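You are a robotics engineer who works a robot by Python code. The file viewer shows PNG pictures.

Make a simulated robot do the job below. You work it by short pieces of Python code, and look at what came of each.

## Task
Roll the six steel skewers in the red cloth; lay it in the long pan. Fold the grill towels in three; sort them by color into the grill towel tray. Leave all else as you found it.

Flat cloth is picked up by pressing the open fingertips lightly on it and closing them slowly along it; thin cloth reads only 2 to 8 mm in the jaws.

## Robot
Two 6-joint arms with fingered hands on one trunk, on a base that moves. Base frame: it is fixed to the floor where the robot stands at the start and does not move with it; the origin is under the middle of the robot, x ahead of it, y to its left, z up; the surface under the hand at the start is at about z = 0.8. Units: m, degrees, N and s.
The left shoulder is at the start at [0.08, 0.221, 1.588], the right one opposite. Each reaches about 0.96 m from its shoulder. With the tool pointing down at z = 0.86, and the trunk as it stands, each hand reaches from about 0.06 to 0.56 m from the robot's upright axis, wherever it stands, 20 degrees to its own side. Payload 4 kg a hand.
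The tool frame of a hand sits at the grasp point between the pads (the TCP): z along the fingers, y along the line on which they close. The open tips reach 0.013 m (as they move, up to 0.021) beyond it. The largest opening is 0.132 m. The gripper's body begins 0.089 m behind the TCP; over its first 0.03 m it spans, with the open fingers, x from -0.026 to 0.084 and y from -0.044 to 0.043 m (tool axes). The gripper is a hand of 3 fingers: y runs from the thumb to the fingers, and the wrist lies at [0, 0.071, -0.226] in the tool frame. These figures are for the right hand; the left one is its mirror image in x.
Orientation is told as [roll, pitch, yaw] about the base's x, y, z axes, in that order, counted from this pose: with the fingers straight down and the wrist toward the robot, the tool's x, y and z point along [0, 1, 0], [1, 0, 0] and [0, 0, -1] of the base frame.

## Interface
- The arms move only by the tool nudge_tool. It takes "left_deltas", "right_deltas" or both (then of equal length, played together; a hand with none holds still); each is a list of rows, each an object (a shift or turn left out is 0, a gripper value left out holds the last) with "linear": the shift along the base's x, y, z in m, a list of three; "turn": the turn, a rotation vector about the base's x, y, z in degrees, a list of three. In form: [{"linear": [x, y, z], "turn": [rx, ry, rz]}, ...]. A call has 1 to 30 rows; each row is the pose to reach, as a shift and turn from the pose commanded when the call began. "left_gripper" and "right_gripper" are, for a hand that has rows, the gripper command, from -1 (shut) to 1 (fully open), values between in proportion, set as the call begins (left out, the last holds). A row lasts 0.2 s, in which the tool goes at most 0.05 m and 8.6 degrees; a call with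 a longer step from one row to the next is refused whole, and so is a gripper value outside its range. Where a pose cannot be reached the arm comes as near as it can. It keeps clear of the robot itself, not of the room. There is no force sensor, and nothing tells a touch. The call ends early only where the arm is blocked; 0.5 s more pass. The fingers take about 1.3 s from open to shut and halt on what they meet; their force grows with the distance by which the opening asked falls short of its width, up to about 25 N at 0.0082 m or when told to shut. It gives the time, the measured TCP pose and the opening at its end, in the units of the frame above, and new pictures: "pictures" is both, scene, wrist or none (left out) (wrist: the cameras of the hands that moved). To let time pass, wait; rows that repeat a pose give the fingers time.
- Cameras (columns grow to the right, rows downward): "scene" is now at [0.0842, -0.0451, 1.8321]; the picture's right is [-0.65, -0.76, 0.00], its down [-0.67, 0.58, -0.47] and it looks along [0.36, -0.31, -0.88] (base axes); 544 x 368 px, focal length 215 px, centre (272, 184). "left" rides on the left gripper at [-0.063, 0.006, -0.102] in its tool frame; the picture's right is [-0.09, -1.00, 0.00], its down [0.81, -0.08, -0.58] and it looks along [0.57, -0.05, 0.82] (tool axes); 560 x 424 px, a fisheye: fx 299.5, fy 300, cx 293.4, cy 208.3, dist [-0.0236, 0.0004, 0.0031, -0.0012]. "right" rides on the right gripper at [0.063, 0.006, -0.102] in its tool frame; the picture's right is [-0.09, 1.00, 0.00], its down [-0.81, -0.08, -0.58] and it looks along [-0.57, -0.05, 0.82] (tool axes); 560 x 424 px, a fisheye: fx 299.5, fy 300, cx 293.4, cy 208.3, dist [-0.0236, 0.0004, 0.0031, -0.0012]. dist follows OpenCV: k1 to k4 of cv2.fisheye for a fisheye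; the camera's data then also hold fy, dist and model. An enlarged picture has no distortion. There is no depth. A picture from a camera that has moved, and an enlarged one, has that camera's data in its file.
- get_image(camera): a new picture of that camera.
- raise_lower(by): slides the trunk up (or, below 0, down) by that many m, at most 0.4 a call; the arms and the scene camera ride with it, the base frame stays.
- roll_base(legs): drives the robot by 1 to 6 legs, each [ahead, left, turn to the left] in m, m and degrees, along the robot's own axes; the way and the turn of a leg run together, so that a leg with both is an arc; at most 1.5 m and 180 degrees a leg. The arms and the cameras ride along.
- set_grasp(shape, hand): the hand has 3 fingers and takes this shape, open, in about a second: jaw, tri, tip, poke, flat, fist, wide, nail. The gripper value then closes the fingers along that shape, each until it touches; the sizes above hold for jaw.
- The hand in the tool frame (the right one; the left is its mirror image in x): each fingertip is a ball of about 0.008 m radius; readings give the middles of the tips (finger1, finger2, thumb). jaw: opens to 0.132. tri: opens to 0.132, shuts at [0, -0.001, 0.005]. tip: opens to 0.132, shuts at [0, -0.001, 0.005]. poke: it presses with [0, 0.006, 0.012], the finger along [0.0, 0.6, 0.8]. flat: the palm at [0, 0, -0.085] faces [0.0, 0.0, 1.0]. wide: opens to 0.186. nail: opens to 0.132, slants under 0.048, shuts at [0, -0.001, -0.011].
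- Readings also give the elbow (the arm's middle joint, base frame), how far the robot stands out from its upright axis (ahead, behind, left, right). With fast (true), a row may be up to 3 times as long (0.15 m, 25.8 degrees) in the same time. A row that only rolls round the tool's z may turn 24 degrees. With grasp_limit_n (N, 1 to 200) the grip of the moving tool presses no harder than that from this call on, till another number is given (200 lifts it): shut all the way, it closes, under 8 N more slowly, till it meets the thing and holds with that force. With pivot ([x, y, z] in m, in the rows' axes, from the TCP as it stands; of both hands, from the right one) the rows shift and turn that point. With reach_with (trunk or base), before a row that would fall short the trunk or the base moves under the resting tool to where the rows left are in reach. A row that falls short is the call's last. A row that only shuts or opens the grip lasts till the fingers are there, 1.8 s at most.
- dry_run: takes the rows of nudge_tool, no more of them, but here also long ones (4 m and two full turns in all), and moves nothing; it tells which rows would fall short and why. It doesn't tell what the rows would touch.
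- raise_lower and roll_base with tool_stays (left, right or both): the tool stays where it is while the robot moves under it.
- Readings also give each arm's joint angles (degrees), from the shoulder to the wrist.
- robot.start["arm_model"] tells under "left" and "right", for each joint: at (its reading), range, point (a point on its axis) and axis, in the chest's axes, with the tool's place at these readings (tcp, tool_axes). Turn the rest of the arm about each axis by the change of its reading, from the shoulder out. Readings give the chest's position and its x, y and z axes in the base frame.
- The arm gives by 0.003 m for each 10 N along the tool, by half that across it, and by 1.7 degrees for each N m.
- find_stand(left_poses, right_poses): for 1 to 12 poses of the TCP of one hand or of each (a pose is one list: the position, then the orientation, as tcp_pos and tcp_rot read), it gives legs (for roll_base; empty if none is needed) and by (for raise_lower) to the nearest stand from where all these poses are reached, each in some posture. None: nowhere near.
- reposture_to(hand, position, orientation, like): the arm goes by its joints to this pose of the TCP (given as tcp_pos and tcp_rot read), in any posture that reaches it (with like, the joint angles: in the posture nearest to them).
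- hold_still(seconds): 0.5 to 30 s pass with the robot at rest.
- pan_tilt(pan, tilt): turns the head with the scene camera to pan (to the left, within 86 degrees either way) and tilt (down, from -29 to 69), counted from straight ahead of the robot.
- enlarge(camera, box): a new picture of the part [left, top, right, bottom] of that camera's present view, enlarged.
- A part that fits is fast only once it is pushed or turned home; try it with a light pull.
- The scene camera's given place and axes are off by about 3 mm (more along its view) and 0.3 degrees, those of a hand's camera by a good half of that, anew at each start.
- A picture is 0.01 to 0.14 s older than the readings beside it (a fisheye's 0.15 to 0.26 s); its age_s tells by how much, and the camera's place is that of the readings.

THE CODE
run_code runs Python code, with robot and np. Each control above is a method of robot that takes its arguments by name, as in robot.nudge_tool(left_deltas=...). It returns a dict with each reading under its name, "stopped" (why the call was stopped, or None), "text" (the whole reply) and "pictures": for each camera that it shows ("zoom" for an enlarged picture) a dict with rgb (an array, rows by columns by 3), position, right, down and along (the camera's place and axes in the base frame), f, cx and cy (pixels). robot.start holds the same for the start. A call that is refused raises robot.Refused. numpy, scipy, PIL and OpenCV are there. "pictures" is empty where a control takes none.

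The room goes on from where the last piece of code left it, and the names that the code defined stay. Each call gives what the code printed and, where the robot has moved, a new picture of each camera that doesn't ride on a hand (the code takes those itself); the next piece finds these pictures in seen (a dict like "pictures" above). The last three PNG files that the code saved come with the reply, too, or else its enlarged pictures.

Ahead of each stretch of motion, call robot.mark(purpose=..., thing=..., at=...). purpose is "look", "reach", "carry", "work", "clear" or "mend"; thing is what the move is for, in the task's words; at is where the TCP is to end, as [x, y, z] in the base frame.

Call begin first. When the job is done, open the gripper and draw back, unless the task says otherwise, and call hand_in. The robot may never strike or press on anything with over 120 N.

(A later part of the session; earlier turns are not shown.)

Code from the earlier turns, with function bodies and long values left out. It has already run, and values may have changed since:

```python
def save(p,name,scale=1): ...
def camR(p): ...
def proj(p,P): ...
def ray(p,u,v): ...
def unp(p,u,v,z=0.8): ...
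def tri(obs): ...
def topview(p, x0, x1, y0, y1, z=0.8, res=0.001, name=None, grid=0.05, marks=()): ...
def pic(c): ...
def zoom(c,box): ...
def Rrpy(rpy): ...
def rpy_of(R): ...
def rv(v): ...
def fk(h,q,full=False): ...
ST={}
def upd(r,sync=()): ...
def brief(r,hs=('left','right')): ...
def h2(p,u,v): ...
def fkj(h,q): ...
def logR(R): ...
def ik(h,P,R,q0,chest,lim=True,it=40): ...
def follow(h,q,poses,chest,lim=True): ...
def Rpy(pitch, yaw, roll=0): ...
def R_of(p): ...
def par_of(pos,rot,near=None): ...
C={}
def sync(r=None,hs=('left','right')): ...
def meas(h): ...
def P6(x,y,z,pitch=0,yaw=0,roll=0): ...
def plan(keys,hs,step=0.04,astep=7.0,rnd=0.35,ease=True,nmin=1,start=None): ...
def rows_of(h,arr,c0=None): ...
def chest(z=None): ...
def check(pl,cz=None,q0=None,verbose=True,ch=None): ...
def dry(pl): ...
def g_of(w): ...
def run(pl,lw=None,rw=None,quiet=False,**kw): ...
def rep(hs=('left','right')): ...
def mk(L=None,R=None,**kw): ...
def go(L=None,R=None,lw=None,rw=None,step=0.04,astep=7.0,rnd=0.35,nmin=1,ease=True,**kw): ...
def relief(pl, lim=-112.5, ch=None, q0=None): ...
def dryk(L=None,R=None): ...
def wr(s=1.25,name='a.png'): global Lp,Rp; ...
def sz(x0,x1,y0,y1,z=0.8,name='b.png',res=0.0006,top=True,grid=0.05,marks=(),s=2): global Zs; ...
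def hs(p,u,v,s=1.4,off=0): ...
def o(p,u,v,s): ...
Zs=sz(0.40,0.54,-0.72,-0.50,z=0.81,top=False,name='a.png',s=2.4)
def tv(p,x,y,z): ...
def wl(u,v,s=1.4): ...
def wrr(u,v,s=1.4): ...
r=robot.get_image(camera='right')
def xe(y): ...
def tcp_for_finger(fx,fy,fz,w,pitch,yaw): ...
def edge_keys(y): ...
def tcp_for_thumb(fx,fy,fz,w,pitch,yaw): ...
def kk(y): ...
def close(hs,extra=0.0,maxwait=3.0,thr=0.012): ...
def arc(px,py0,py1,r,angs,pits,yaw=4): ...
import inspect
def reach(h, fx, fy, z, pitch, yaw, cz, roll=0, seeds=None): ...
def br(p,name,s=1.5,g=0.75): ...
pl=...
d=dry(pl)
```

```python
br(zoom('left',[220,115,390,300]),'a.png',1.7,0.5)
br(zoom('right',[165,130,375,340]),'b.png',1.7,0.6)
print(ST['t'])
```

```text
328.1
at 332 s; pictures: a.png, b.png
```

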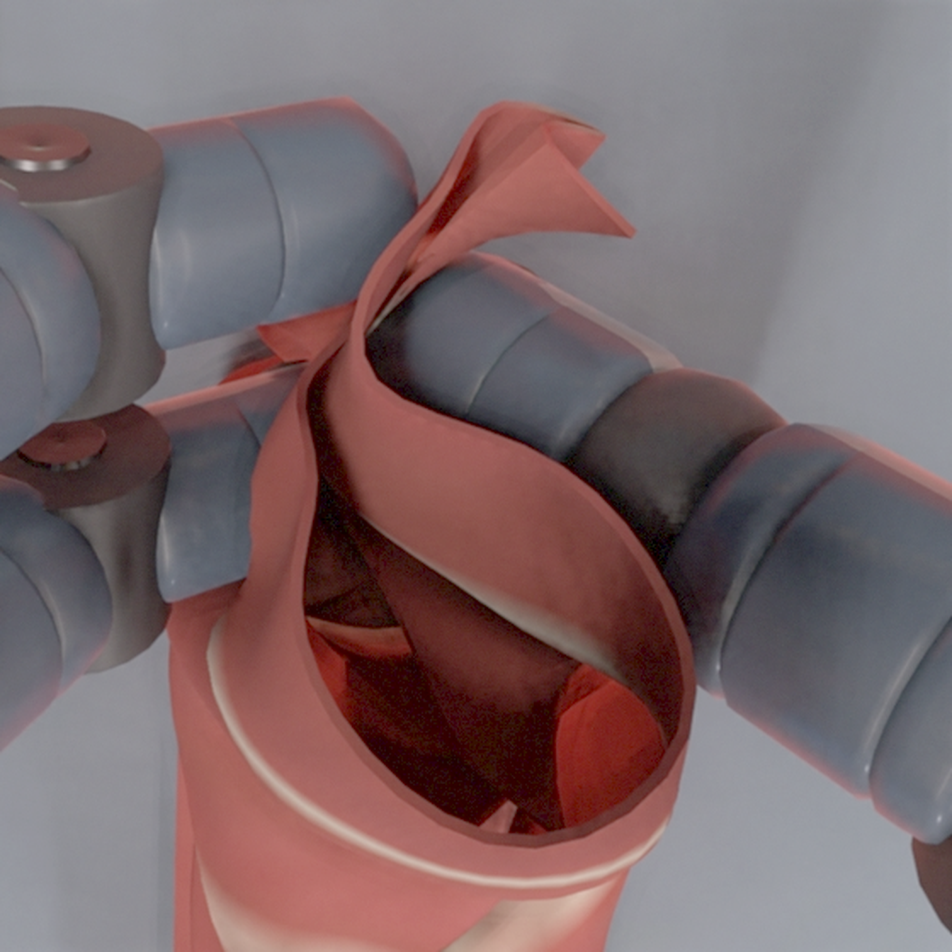

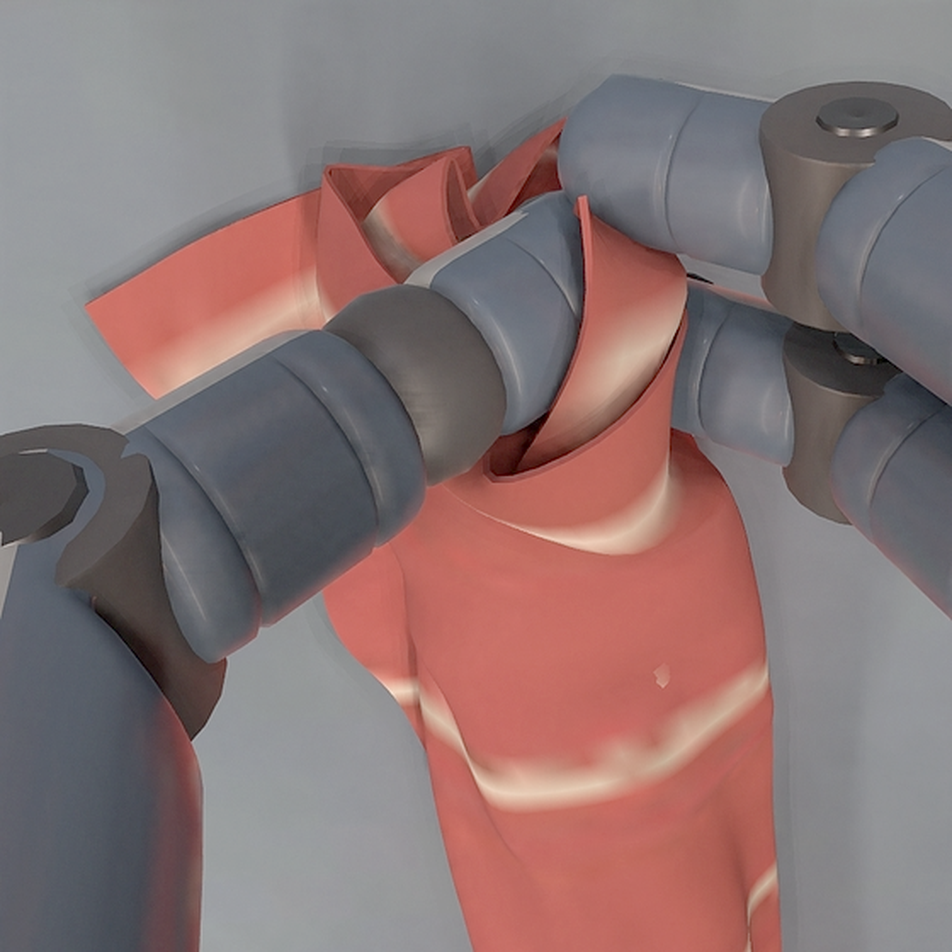

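```python
go(L=[C['left']+[-0.003,0,0.04,0,0,0]],R=[C['right']+[0,0,0.04,0,0,0]],step=0.01)
print(ST['left_fingertips'],ST['right_fingertips'])
wr(1.4,'w.png')
sz(0.28,0.48,-0.76,-0.32,z=0.84,name='s.png',res=0.0004)
```

```text
t337.0 left [   0.3856   -0.3679    0.8869    0.0997 -179.7998   -0.1003] err mm [ 0.6 -1.9 -0.9] w 0.0101 tipz [0.0035, 0.0031, 0.0001] chest 1.5472
t337.0 right [  0.3787  -0.7148   0.8872   0.0031 178.2     -0.1   ] err mm [-0.3 -0.8 -0.6] w 0.0068 tipz [0.0025, 0.0031, -0.0008] chest 1.5472
[[-0.0119, 0.0095, 0.0035], [0.0121, 0.008, 0.0031], [0.0002, -0.0048, 0.0001]] [[0.0114, 0.004, 0.0025], [-0.0117, 0.0077, 0.0031], [-0.0004, -0.0027, -0.0008]]
at 338 s; pictures: scene, w.png, s.png
```

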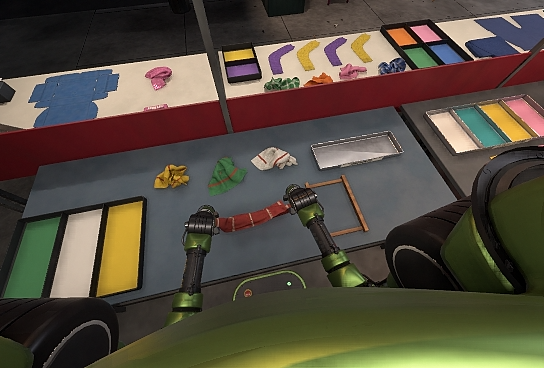

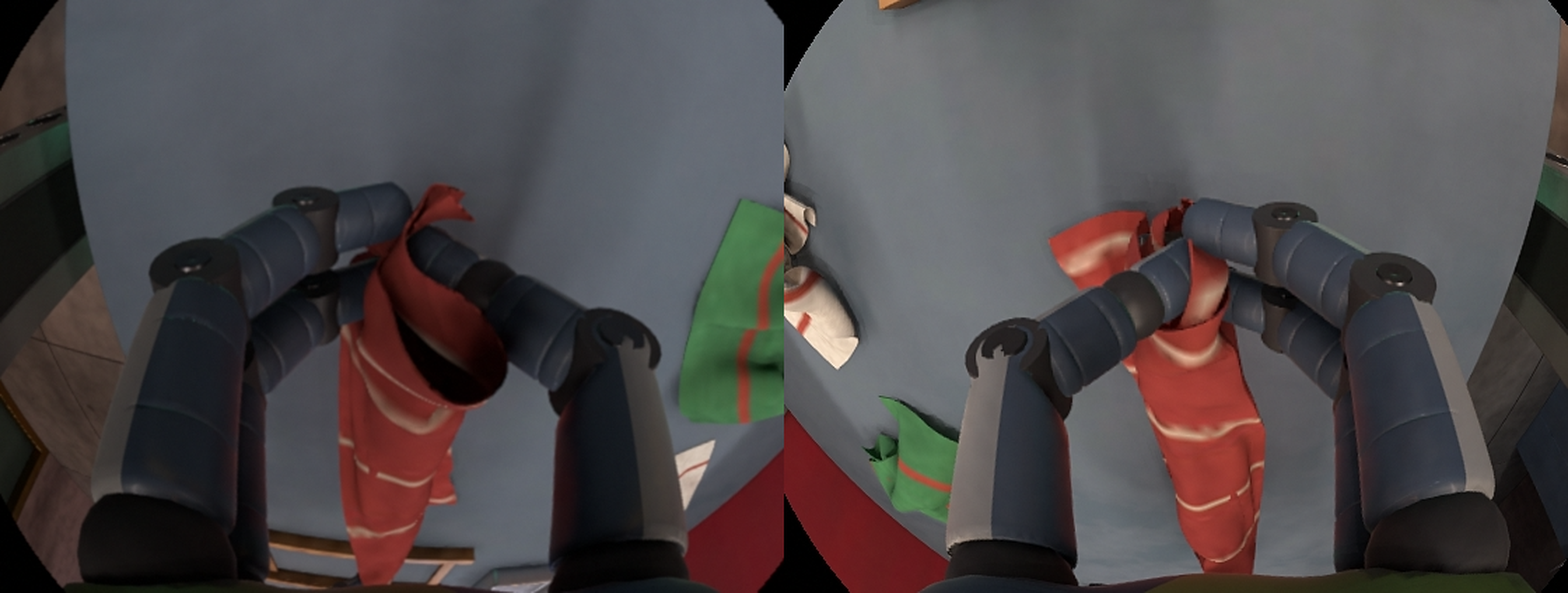

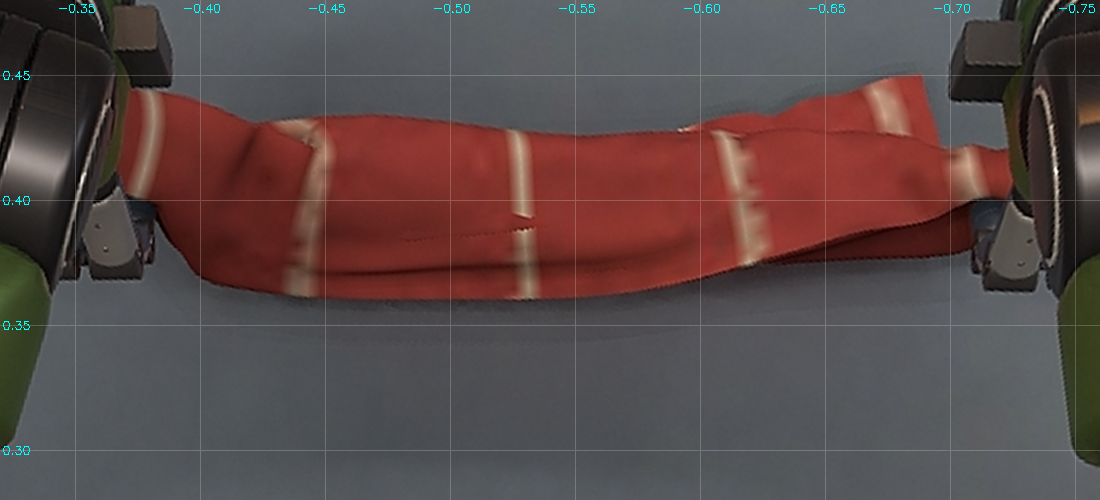

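```python
br(zoom('right',[175,125,365,315]),'b.png',1.7,0.55)
br(zoom('left',[220,260,360,424]),'a.png',1.7,0.6)
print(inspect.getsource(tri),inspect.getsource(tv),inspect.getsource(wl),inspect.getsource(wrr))
```

```text
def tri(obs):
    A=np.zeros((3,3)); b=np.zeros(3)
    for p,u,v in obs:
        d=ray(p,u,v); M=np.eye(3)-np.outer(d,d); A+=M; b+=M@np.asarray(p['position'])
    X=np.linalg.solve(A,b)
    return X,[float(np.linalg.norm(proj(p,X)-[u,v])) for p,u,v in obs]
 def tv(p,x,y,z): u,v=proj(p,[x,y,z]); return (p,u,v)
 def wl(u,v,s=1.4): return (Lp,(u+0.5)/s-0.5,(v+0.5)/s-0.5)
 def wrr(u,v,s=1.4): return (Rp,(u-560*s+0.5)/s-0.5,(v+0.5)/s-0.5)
at 338 s; pictures: b.png, a.png
```

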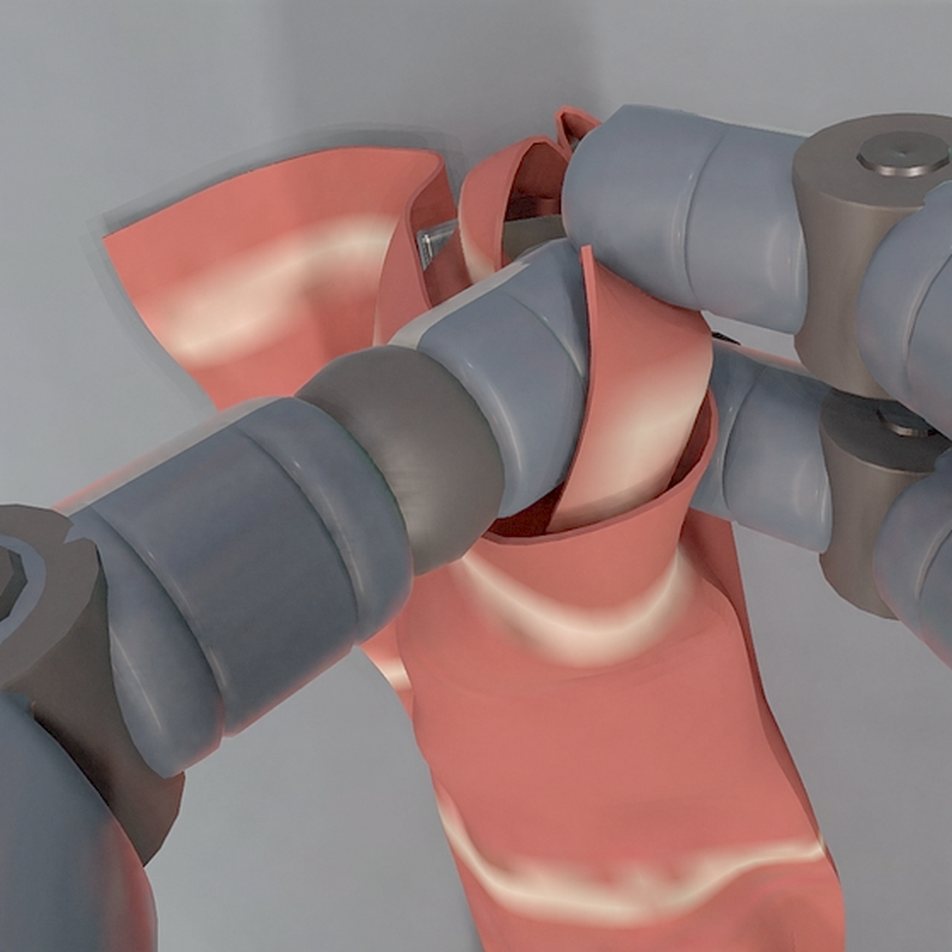

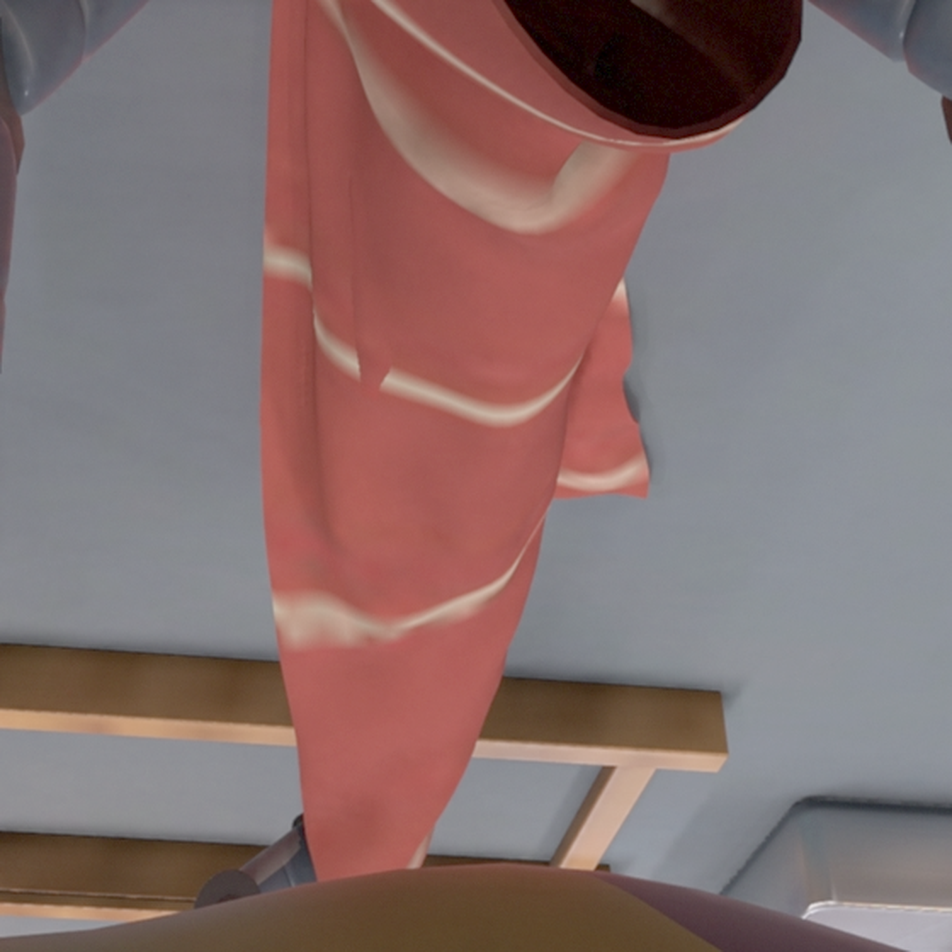

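```python
zb=zoom('right',[175,125,365,315])
for nm,(u,v) in dict(handle=(535,225),blade=(435,240),innerfold=(500,150),nearfold=(575,112),tailcorner=(105,238),tailfold=(435,155)).items():
    print(nm,[tuple(unp(zb,u/1.7,v/1.7,z).round(3)) for z in (0.802,0.815,0.83,0.845)])
print('notch',tri([wl(378,477),wrr(1235,497),tv(Zs,0.392,-0.531,0.84)]))
print('near side mid stripe',tri([wl(341,440),wrr(1263,465),tv(Zs,0.362,-0.529,0.84)]))
print('tail corner',tri([wl(457,503),wrr(1050,241),tv(Zs,0.45,-0.688,0.84)]))
```

```text
handle [(np.float64(0.394), np.float64(-0.682), np.float64(0.802)), (np.float64(0.392), np.float64(-0.689), np.float64(0.815)), (np.float64(0.39), np.float64(-0.696), np.float64(0.83)), (np.float64(0.389), np.float64(-0.704), np.float64(0.845))]
blade [(np.float64(0.409), np.float64(-0.682), np.float64(0.802)), (np.float64(0.407), np.float64(-0.688), np.float64(0.815)), (np.float64(0.404), np.float64(-0.696), np.float64(0.83)), (np.float64(0.401), np.float64(-0.703), np.float64(0.845))]
innerfold [(np.float64(0.397), np.float64(-0.695), np.float64(0.802)), (np.float64(0.395), np.float64(-0.701), np.float64(0.815)), (np.float64(0.393), np.float64(-0.707), np.float64(0.83)), (np.float64(0.391), np.float64(-0.714), np.float64(0.845))]
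nearfold [(np.float64(0.385), np.float64(-0.7), np.float64(0.802)), (np.float64(0.384), np.float64(-0.705), np.float64(0.815)), (np.float64(0.383), np.float64(-0.711), np.float64(0.83)), (np.float64(0.382), np.float64(-0.717), np.float64(0.845))]
tailcorner [(np.float64(0.46), np.float64(-0.688), np.float64(0.802)), (np.float64(0.454), np.float64(-0.694), np.float64(0.815)), (np.float64(0.447), np.float64(-0.701), np.float64(0.83)), (np.float64(0.44), np.float64(-0.708), np.float64(0.845))]
tailfold [(np.float64(0.407), np.float64(-0.696), np.float64(0.802)), (np.float64(0.404), np.float64(-0.701), np.float64(0.815)), (np.float64(0.401), np.float64(-0.708), np.float64(0.83)), (np.float64(0.399), np.float64(-0.714), np.float64(0.845))]
notch (array([ 0.3807, -0.53  ,  0.8658]), [2.5982059675861646, 4.239920099314337, 2.747153499896709])
near side mid stripe (array([ 0.3586, -0.528 ,  0.8422]), [1.905665716151003, 1.942286568496073, 3.159272435359866])
tail corner (array([ 0.4627, -0.6908,  0.8029]), [1.1490737211184114, 5.207615815461016, 3.896710970720366])
at 338 s; pictures: 569_zoom.png
```

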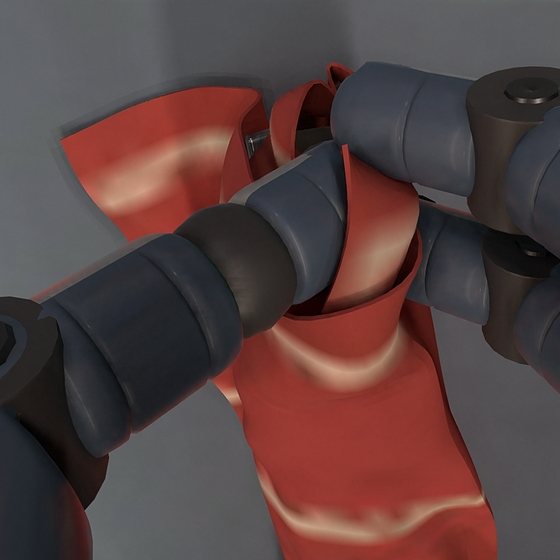

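```python
for cz in (1.42,1.45,1.47):
  for fx,z in((0.417,0.99),(0.6,0.97),(0.70,0.88),(0.72,0.83)):
    out=[]
    for yaw,p in ((178,0),(174,0),(178,-10)):
        q,e=reach('right',fx,-0.173,z,p,yaw+4,cz,seeds=[[-10,30,0,40,0,-60,-160]]); out.append((round(e,4),q[[3,5,6]].round().tolist()))
    print(cz,fx,z,out)
sz(0.45,0.85,-1.5,-0.85,z=0.825,name='s.png',res=0.0007)
```

```text
1.42 0.417 0.99 [(np.float64(0.0084), [136.0, -86.0, -172.0]), (np.float64(0.0001), [136.0, -87.0, -170.0]), (np.float64(0.0018), [139.0, -72.0, -172.0])]
1.42 0.6 0.97 [(np.float64(0.0185), [103.0, -78.0, -172.0]), (np.float64(0.0025), [102.0, -78.0, -172.0]), (np.float64(0.0164), [108.0, -68.0, -172.0])]
1.42 0.7 0.88 [(np.float64(0.0191), [67.0, -56.0, -172.0]), (np.float64(0.0), [67.0, -56.0, -172.0]), (np.float64(0.0159), [75.0, -47.0, -172.0])]
1.42 0.72 0.83 [(np.float64(0.0178), [50.0, -44.0, -172.0]), (np.float64(0.0001), [50.0, -44.0, -170.0]), (np.float64(0.0131), [60.0, -36.0, -172.0])]
1.45 0.417 0.99 [(np.float64(0.0066), [132.0, -81.0, -172.0]), (np.float64(0.0001), [132.0, -81.0, -169.0]), (np.float64(0.0), [135.0, -67.0, -172.0])]
1.45 0.6 0.97 [(np.float64(0.0177), [99.0, -73.0, -172.0]), (np.float64(0.0008), [99.0, -74.0, -172.0]), (np.float64(0.0151), [105.0, -63.0, -172.0])]
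1.45 0.7 0.88 [(np.float64(0.0182), [62.0, -51.0, -172.0]), (np.float64(0.0001), [62.0, -51.0, -171.0]), (np.float64(0.0143), [70.0, -42.0, -172.0])]
1.45 0.72 0.83 [(np.float64(0.0162), [41.0, -37.0, -172.0]), (np.float64(0.0002), [41.0, -37.0, -169.0]), (np.float64(0.0101), [53.0, -30.0, -172.0])]
1.47 0.417 0.99 [(np.float64(0.0054), [130.0, -77.0, -172.0]), (np.float64(0.0001), [130.0, -77.0, -169.0]), (np.float64(0.0), [132.0, -63.0, -171.0])]
1.47 0.6 0.97 [(np.float64(0.0172), [97.0, -70.0, -172.0]), (np.float64(0.0001), [97.0, -70.0, -172.0]), (np.float64(0.0142), [102.0, -59.0, -172.0])]
1.47 0.7 0.88 [(np.float64(0.0175), [58.0, -47.0, -172.0]), (np.float64(0.0), [58.0, -47.0, -170.0]), (np.float64(0.0129), [66.0, -38.0, -172.0])]
1.47 0.72 0.83 [(np.float64(0.0144), [33.0, -31.0, -172.0]), (np.float64(0.0), [32.0, -32.0, -168.0]), (np.float64(0.007), [47.0, -26.0, -172.0])]
at 338 s; pictures: s.png
```

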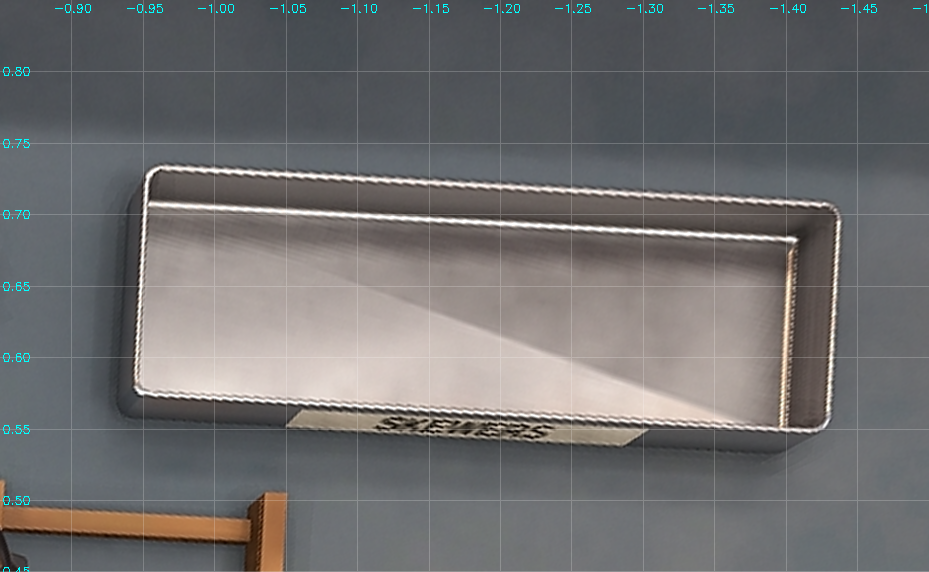

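```python
pl=mk(L=[P6(0.384,-0.366,0.96,0,-178.5)],R=[P6(0.380,-0.714,0.985,0,172)],step=0.012)
check(pl); d=dry(pl); assert 'short' not in d
robot.mark(purpose='carry',thing='red cloth roll',at=[0.38,-0.714,0.985])
run(pl)
print(ST['left_fingertips'],ST['right_fingertips'])
wr(1.4,'w.png')
br(zoom('right',[175,125,365,315]),'b.png',1.5,0.55)
sz(0.28,0.48,-0.76,-0.32,z=0.92,name='s.png',res=0.0004)
```

```text
left n 10 bad [] min [ -12.  -18.    0.  103.  -13.  -59. -160.] max [ -11.  -17.    0.  115.  -13.  -48. -159.] maxstep 2.0
right n 10 bad [] min [ -11.  -15.    0.  102.  -10.  -63. -170.] max [  -9.  -15.    0.  117.   -7.  -47. -164.] maxstep 2.0
t340.3 left [   0.3843   -0.3693    0.9599    0.1969 -178.2996   -0.1059] err mm [ 0.3 -3.3 -0.1] w 0.0101 tipz [0.0035, 0.0031, 0.0001] chest 1.5472
t340.3 right [  0.3812  -0.7165   0.9859   0.099  172.       0.0139] err mm [ 1.2 -2.5  0.9] w 0.0068 tipz [0.0025, 0.0031, -0.0008] chest 1.5472
[[-0.0119, 0.0095, 0.0035], [0.0121, 0.008, 0.0031], [0.0002, -0.0048, 0.0001]] [[0.0114, 0.004, 0.0025], [-0.0117, 0.0077, 0.0031], [-0.0004, -0.0027, -0.0008]]
at 342 s; pictures: scene, w.png, b.png, s.png
```

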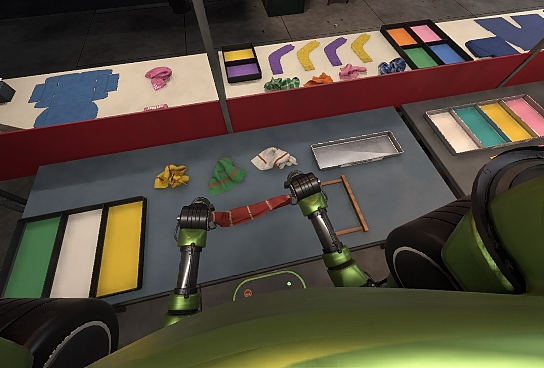

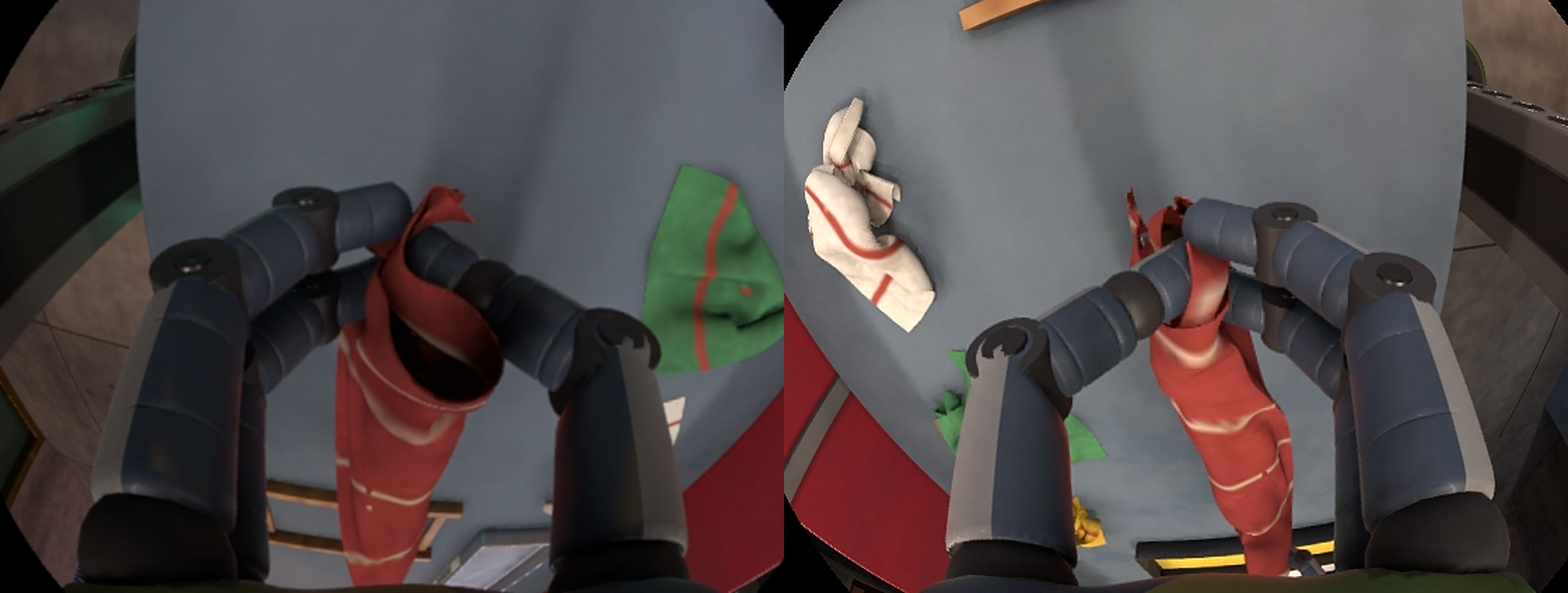

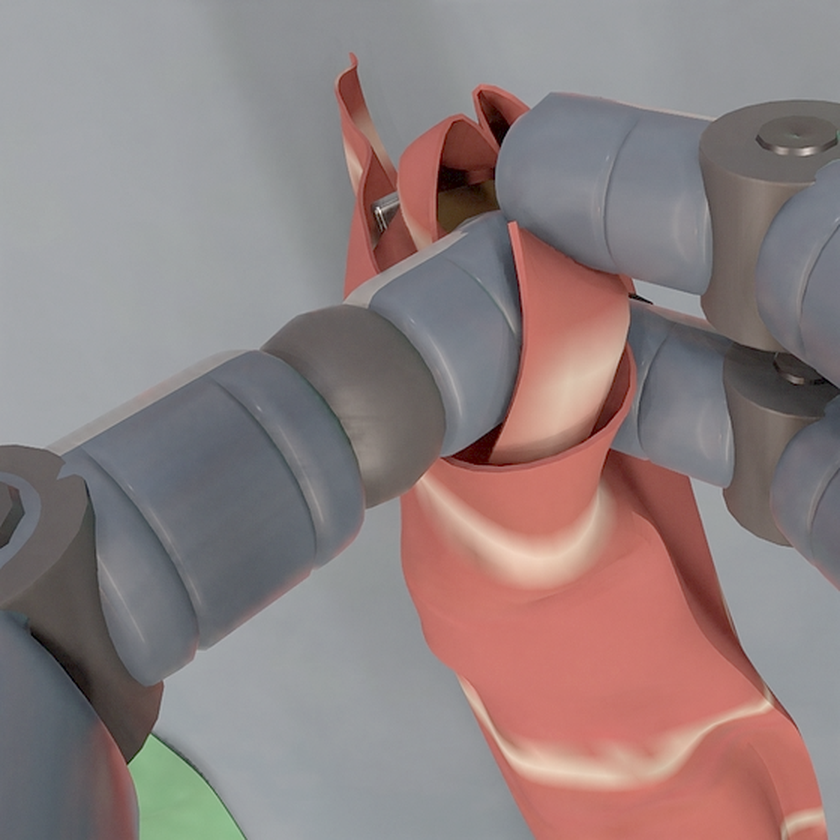

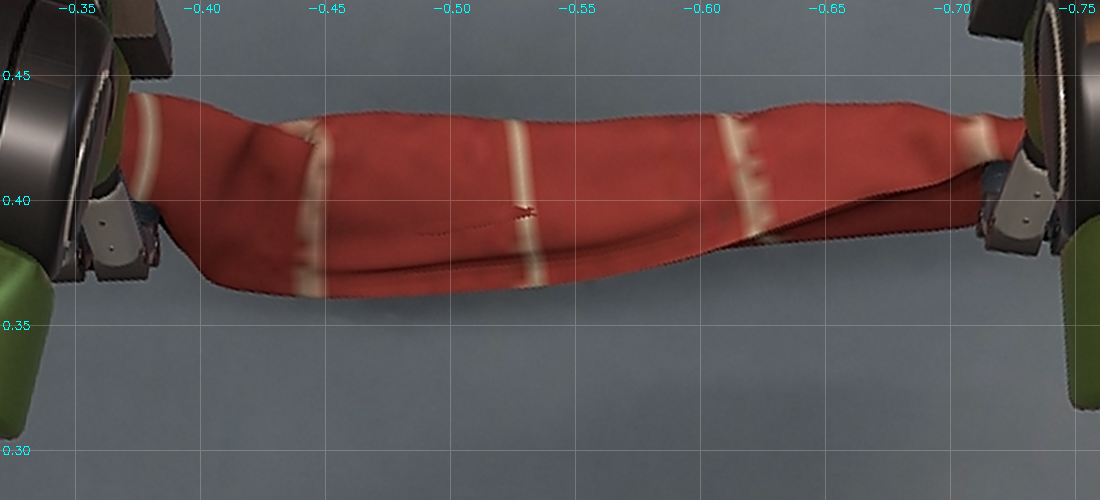

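```python
def leg_to(x,y,hd=None):
    bx,by,h=ST['robot x, y, heading']; c,s=np.cos(np.radians(h)),np.sin(np.radians(h))
    dx,dy=x-bx,y-by
    return [float(c*dx+s*dy),float(-s*dx+c*dy),0.0]
lg=leg_to(-0.066,-1.135); print(lg)
robot.mark(purpose='carry',thing='red cloth roll',at=[0.35,-1.335,0.985])
r=upd(robot.roll_base(legs=[lg])); print(r['stopped'],ST['robot x, y, heading']); 
print(ST['left_fingertips'],ST['right_fingertips'])
if ST['left_gripper_width']>0.004 and ST['right_gripper_width']>0.003:
    r=upd(robot.raise_lower(by=-0.10,tool_stays='both')); print(r['stopped'])
sync(); rep(); print(ST['left_fingertips'],ST['right_fingertips'])
wr(1.4,'w.png')
sz(0.25,0.80,-1.5,-0.85,z=0.838,name='s.png',res=0.0007)
```

```text
[0.011489501344439004, -0.6216127503187624, 0.0]
Traceback (most recent call last):
  File "code119", line 7, in <module>
    r=upd(robot.roll_base(legs=[lg])); print(r['stopped'],ST['robot x, y, heading']);
          ~~~~~~~~~~~~~~~^^^^^^^^^^^
Refused: the controller broke the call off; the robot may have moved
at 377 s; pictures: scene
```

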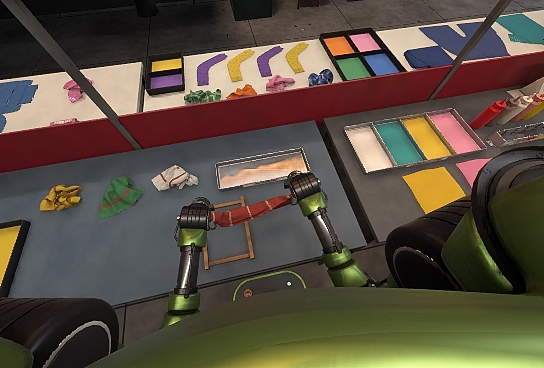

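```python
r=upd(robot.pan_tilt(pan=-12,tilt=62)) if False else None
p=robot.get_image(camera='scene'); print(p['text']); print([k for k in p.keys()])
r=upd(robot.hold_still(seconds=0.5)); print(r['text'])
wr(1.4,'w.png')
```

```text
taken
['stopped', 'text', 'taken', 'pictures']
t: 378.6
left_tcp_pos: [0.3595, -0.899, 0.9595]
left_tcp_rot: [0.0, -0.2, -178.3]
left_gripper_width: 0.0101
left_shape: tip
left_fingertips: [[-0.0119, 0.0095, 0.0035], [0.0121, 0.008, 0.0031], [0.0002, -0.0048, 0.0001]]
left_joint angles: [-12.1, -18.1, 0.0, 115.6, -13.0, -59.5, -159.6]
left_elbow: [-0.0422, -0.8069, 1.1785]
right_tcp_pos: [0.3556, -1.2464, 0.9852]
right_tcp_rot: [0.0, -0.1, 172.0]
right_gripper_width: 0.0068
right_shape: tip
right_fingertips: [[0.0114, 0.004, 0.0025], [-0.0119, 0.0059, 0.0036], [-0.0004, -0.0027, -0.0008]]
right_joint angles: [-10.7, -15.1, 0.0, 117.5, -10.7, -63.9, -163.7]
right_elbow: [-0.0565, -1.2754, 1.1769]
trunk travel left (down, up): [-0.8, 0.04]
robot x, y, heading: [-0.0579, -1.0482, -3.9]
stands out: [0.484, 0.29, 0.306, 0.305]
chest position: [-0.0589, -1.0442, 1.5469]
chest axes: [[0.9978, -0.066, -0.0012], [0.066, 0.9978, 0.0], [0.0012, -0.0001, 1.0]]
head pan, tilt: [-12.0, 61.9]
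at 379 s; pictures: scene, w.png
```

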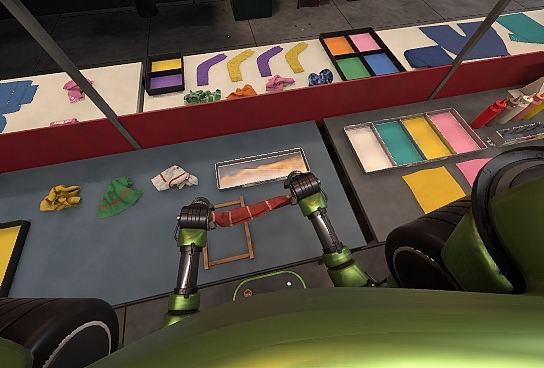

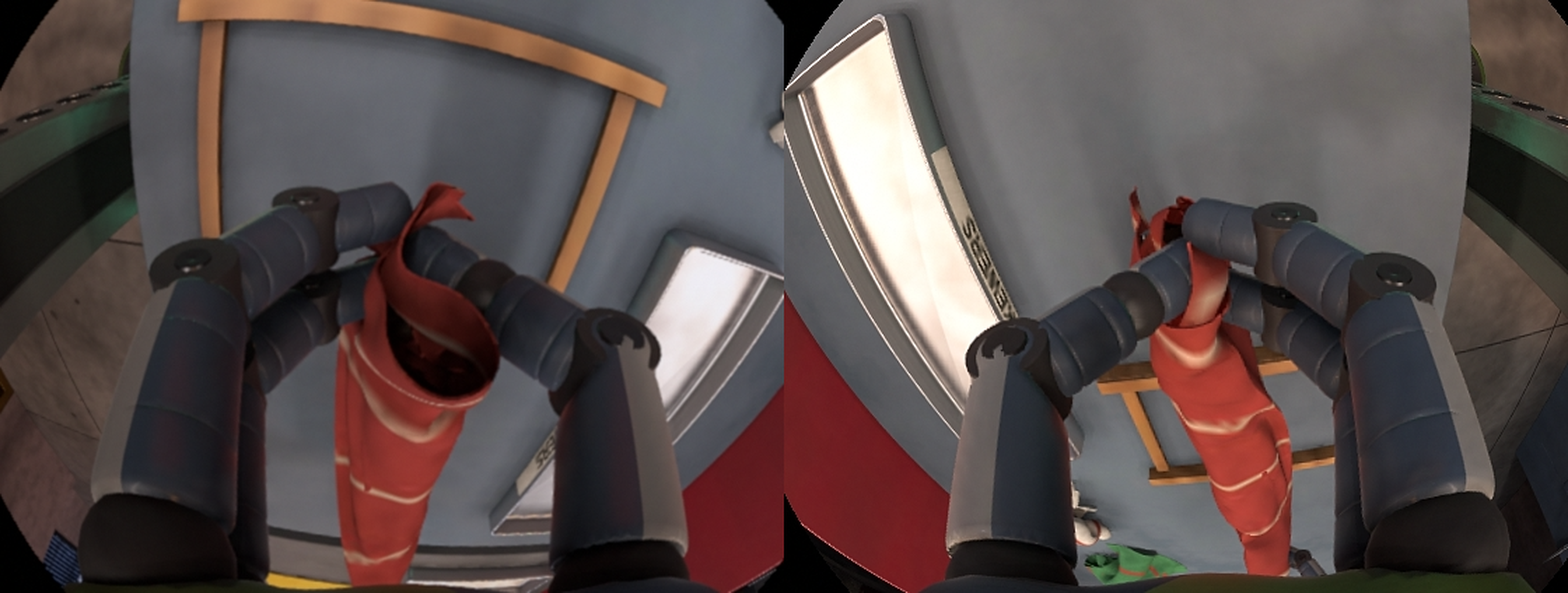

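```python
robot.mark(purpose='carry',thing='red cloth roll',at=[0.356,-1.246,0.985])
r=upd(robot.raise_lower(by=-0.09,tool_stays='both')); print(r['stopped'])
sync(); rep(); print(ST['left_fingertips'],ST['right_fingertips'])
wr(1.4,'w.png')
sz(0.45,0.80,-1.5,-0.85,z=0.838,name='s.png',res=0.0007)
```

```text
None
t381.0 left [   0.3599   -0.8987    0.9599    0.097  -178.2998   -0.1029] err mm [0. 0. 0.] w 0.0101 tipz [0.0035, 0.0031, 0.0001] chest 1.4565
t381.0 right [  0.3558  -1.2463   0.9852   0.099  172.       0.0139] err mm [0. 0. 0.] w 0.0068 tipz [0.0025, 0.0036, -0.0008] chest 1.4565
[[-0.0119, 0.0095, 0.0035], [0.0121, 0.008, 0.0031], [0.0002, -0.0048, 0.0001]] [[0.0114, 0.004, 0.0025], [-0.0119, 0.0059, 0.0036], [-0.0004, -0.0027, -0.0008]]
at 382 s; pictures: scene, w.png, s.png
```

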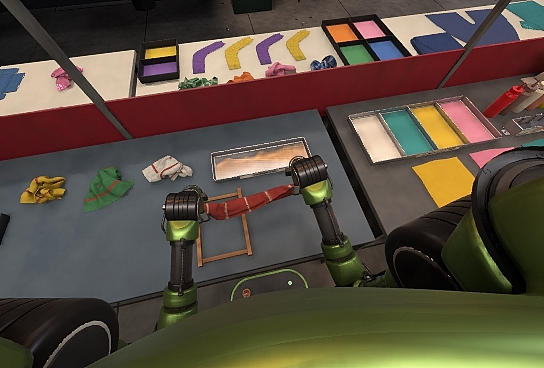

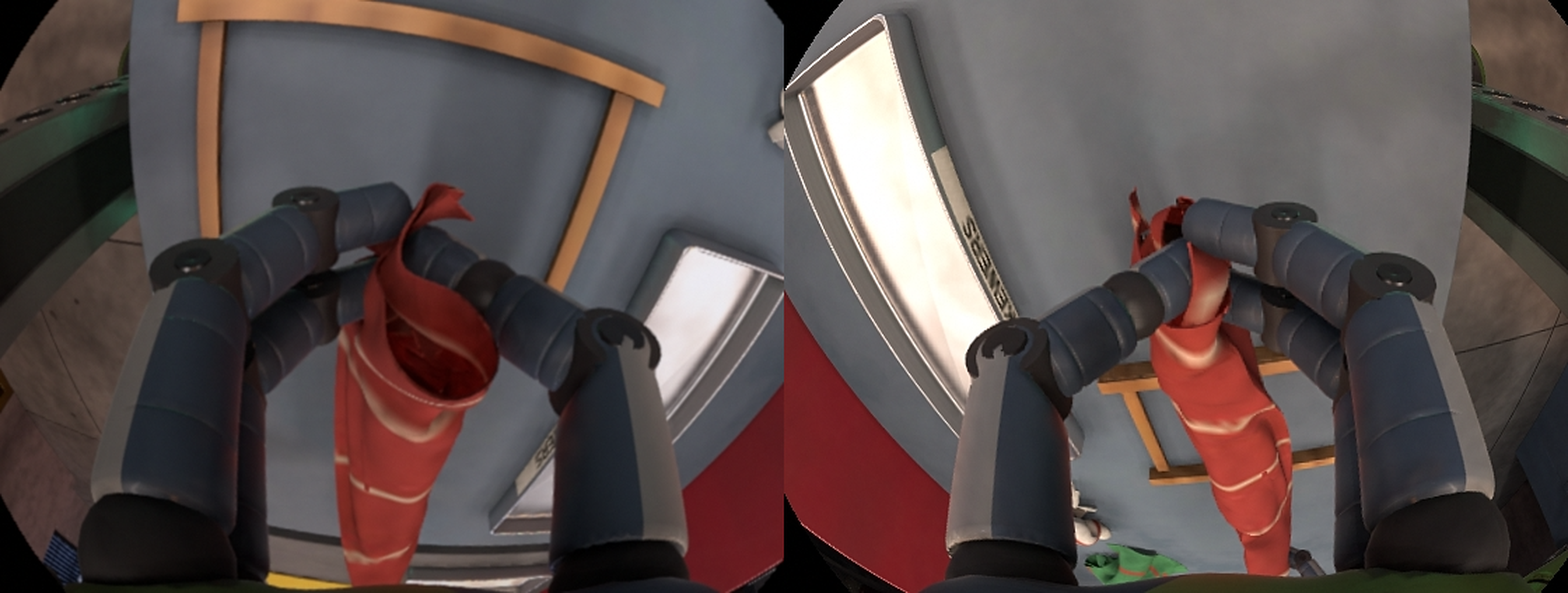

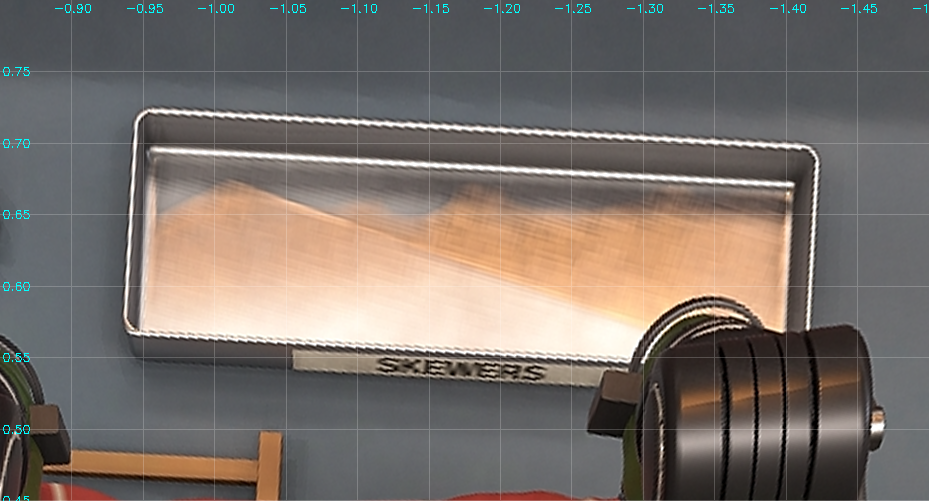

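```python
pl1=mk(L=[P6(0.52,-0.962,0.96,0,-180),P6(0.585,-0.992,0.93,0,-181),P6(0.634,-0.996,0.872,0,-181),P6(0.647,-0.996,0.848,0,-181)],
      R=[P6(0.506,-1.309,0.985,0,165),P6(0.566,-1.339,0.953,0,163),P6(0.615,-1.343,0.893,0,163),P6(0.628,-1.343,0.868,0,163)],step=0.018)
check(pl1); d=dry(pl1); print(d,len(pl1['left'])); assert 'short' not in d
print(np.linalg.norm(pl1['left'][:,:3]-pl1['right'][:,:3],axis=1).round(3))
robot.mark(purpose='carry',thing='red cloth roll into the long pan',at=[0.628,-1.343,0.868])
run(pl1)
print(ST['left_fingertips'],ST['right_fingertips'])
wr(1.4,'w.png')
sz(0.5,0.76,-1.45,-0.92,z=0.82,name='s.png',res=0.0005)
```

```text
left n 21 bad [] min [ -15.  -14.    0.   48.  -15.  -76. -163.] max [ -12.   33.    0.  127.  -12.  -43. -156.] maxstep 7.0
right n 21 bad [] min [  -9.  -10.    0.   57.  -10.  -80. -169.] max [   2.   30.    0.  128.   -8.  -48. -164.] maxstep 6.0
every row is in reach
left fingertips at the last pose, as now bent (base frame): [[0.637, -0.984, 0.844], [0.638, -1.008, 0.844], [0.651, -0.997, 0.847]]
right fingertips at the last pose, as now bent (base frame): [[0.62, -1.352, 0.866], [0.625, -1.329, 0.865], [0.63, -1.343, 0.869]] 21
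[0.349 0.348 0.348 0.348 0.348 0.348 0.348 0.348 0.348 0.348 0.348 0.348 0.348 0.348 0.348 0.348 0.348 0.348 0.348 0.348 0.348]
t386.4 left [   0.6451   -0.9971    0.8489   -0.2    -180.8      -0.0028] err mm [-1.9 -1.1  0.9] w 0.0100 tipz [0.0035, 0.0031, 0.0002] chest 1.4572
t386.4 right [  0.6296  -1.3428   0.8679   0.1535 163.2004  -0.1626] err mm [ 1.6  0.2 -0.1] w 0.0068 tipz [0.0025, 0.0036, -0.0008] chest 1.4572
[[-0.0119, 0.0095, 0.0035], [0.0121, 0.008, 0.0031], [0.0002, -0.0043, 0.0002]] [[0.0114, 0.004, 0.0025], [-0.0119, 0.0059, 0.0036], [-0.0004, -0.0027, -0.0008]]
at 386 s; pictures: scene, w.png, s.png
```

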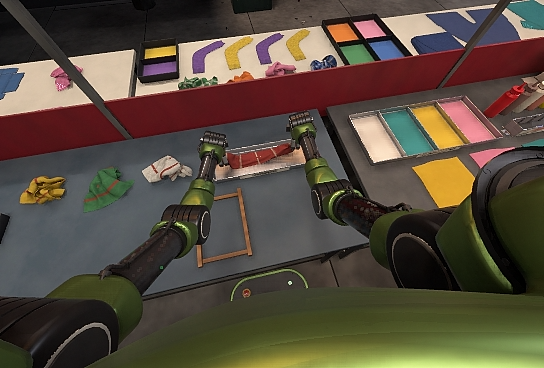

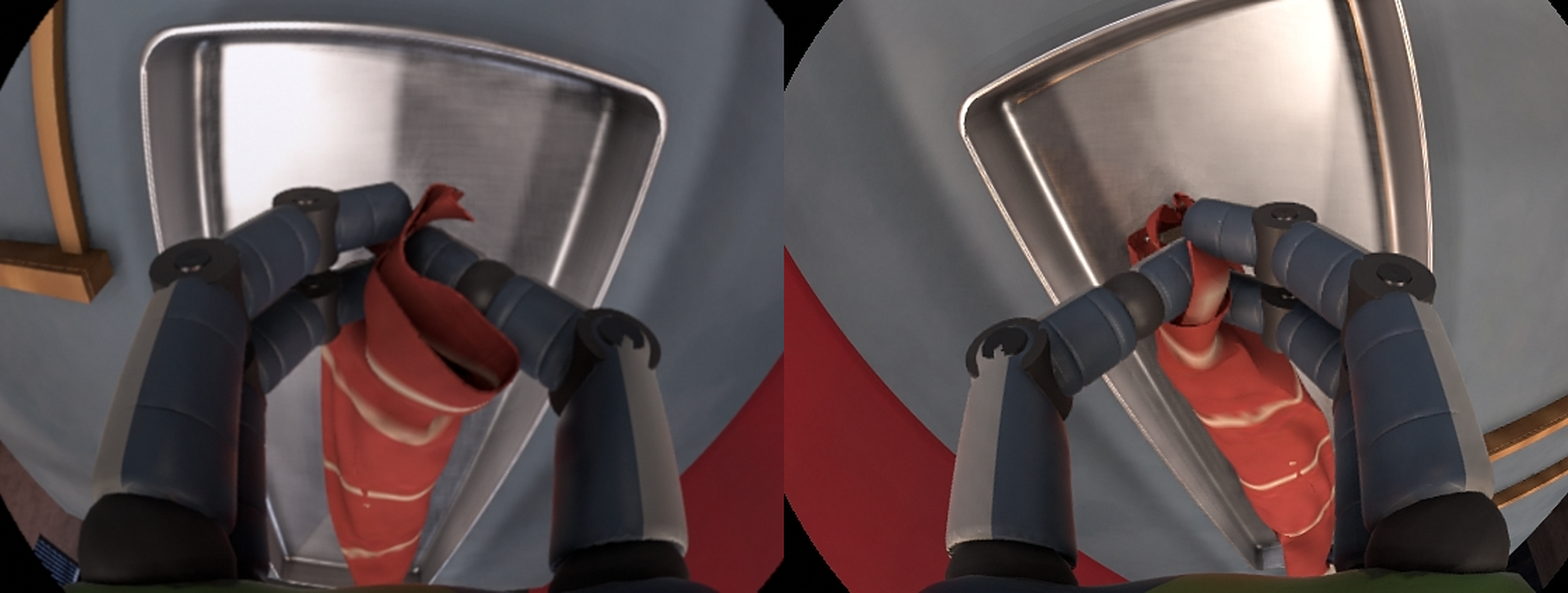

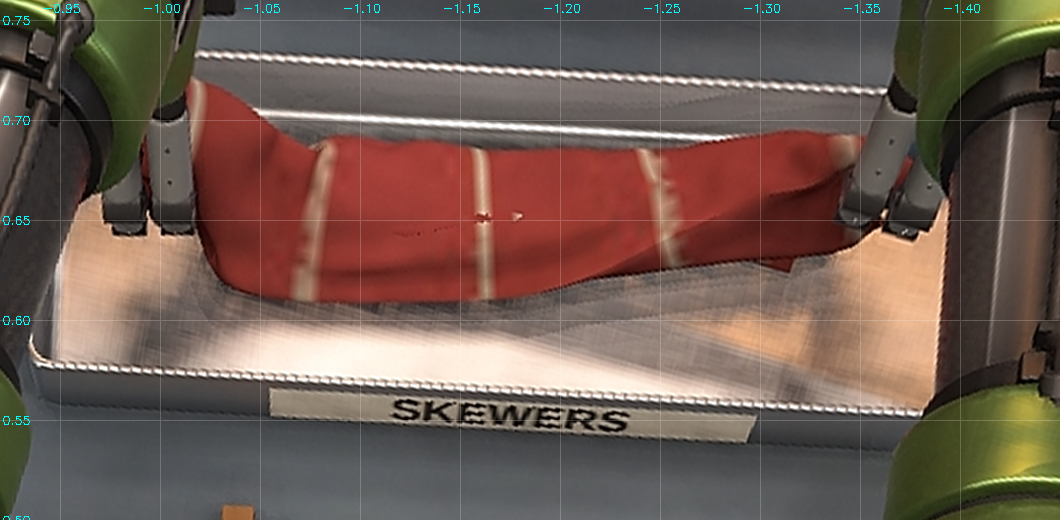

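```python
go(L=[P6(0.627,-0.992,0.823,0,-181)],R=[P6(0.625,-1.347,0.841,0,163)],step=0.008)
robot.mark(purpose='clear',thing='red cloth roll in the long pan',at=[0.62,-1.37,0.90])
go(L=[C['left']],R=[C['right']],lw=0.045,rw=0.04)
wr(1.4,'w0.png')
pl=mk(L=[P6(0.627,-0.978,0.835,0,-181),P6(0.627,-0.965,0.88,0,-181)],R=[P6(0.625,-1.368,0.85,0,162),P6(0.625,-1.375,0.89,0,160)],step=0.015)
d=dry(pl); assert 'short' not in d
run(pl)
wr(1.4,'w.png')
sz(0.5,0.76,-1.45,-0.92,z=0.82,name='s.png',res=0.0005)
```

```text
t388.6 left [   0.6261   -0.993     0.8224   -0.2014 -180.7997    0.0972] err mm [-0.9 -1.  -0.6] w 0.0097 tipz [0.0037, 0.0031, -0.0005] chest 1.4572
t388.6 right [  0.6235  -1.3475   0.8416   0.1535 163.2004  -0.1626] err mm [-1.5 -0.5  0.6] w 0.0068 tipz [0.0025, 0.0036, -0.0008] chest 1.4572
t389.6 left [   0.626    -0.9927    0.8224   -0.2014 -180.7997    0.0972] err mm [-1.  -0.7 -0.6] w 0.0446 tipz [0.005, 0.0049, 0.0043] chest 1.4572
t389.6 right [  0.6235  -1.3475   0.8417   0.1535 163.2004  -0.1626] err mm [-1.5 -0.5  0.7] w 0.0406 tipz [0.005, 0.0055, 0.0045] chest 1.4572
t391.5 left [   0.6259   -0.9663    0.8783   -0.2014 -180.7997    0.0972] err mm [-1.1 -1.3 -1.7] w 0.0451 tipz [0.0053, 0.0049, 0.0043] chest 1.4572
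t391.5 right [  0.6246  -1.3736   0.8906   0.094  160.1      0.034 ] err mm [-0.4  1.4  0.6] w 0.0409 tipz [0.005, 0.0055, 0.0045] chest 1.4572
at 392 s; pictures: scene, w0.png, w.png, s.png
```

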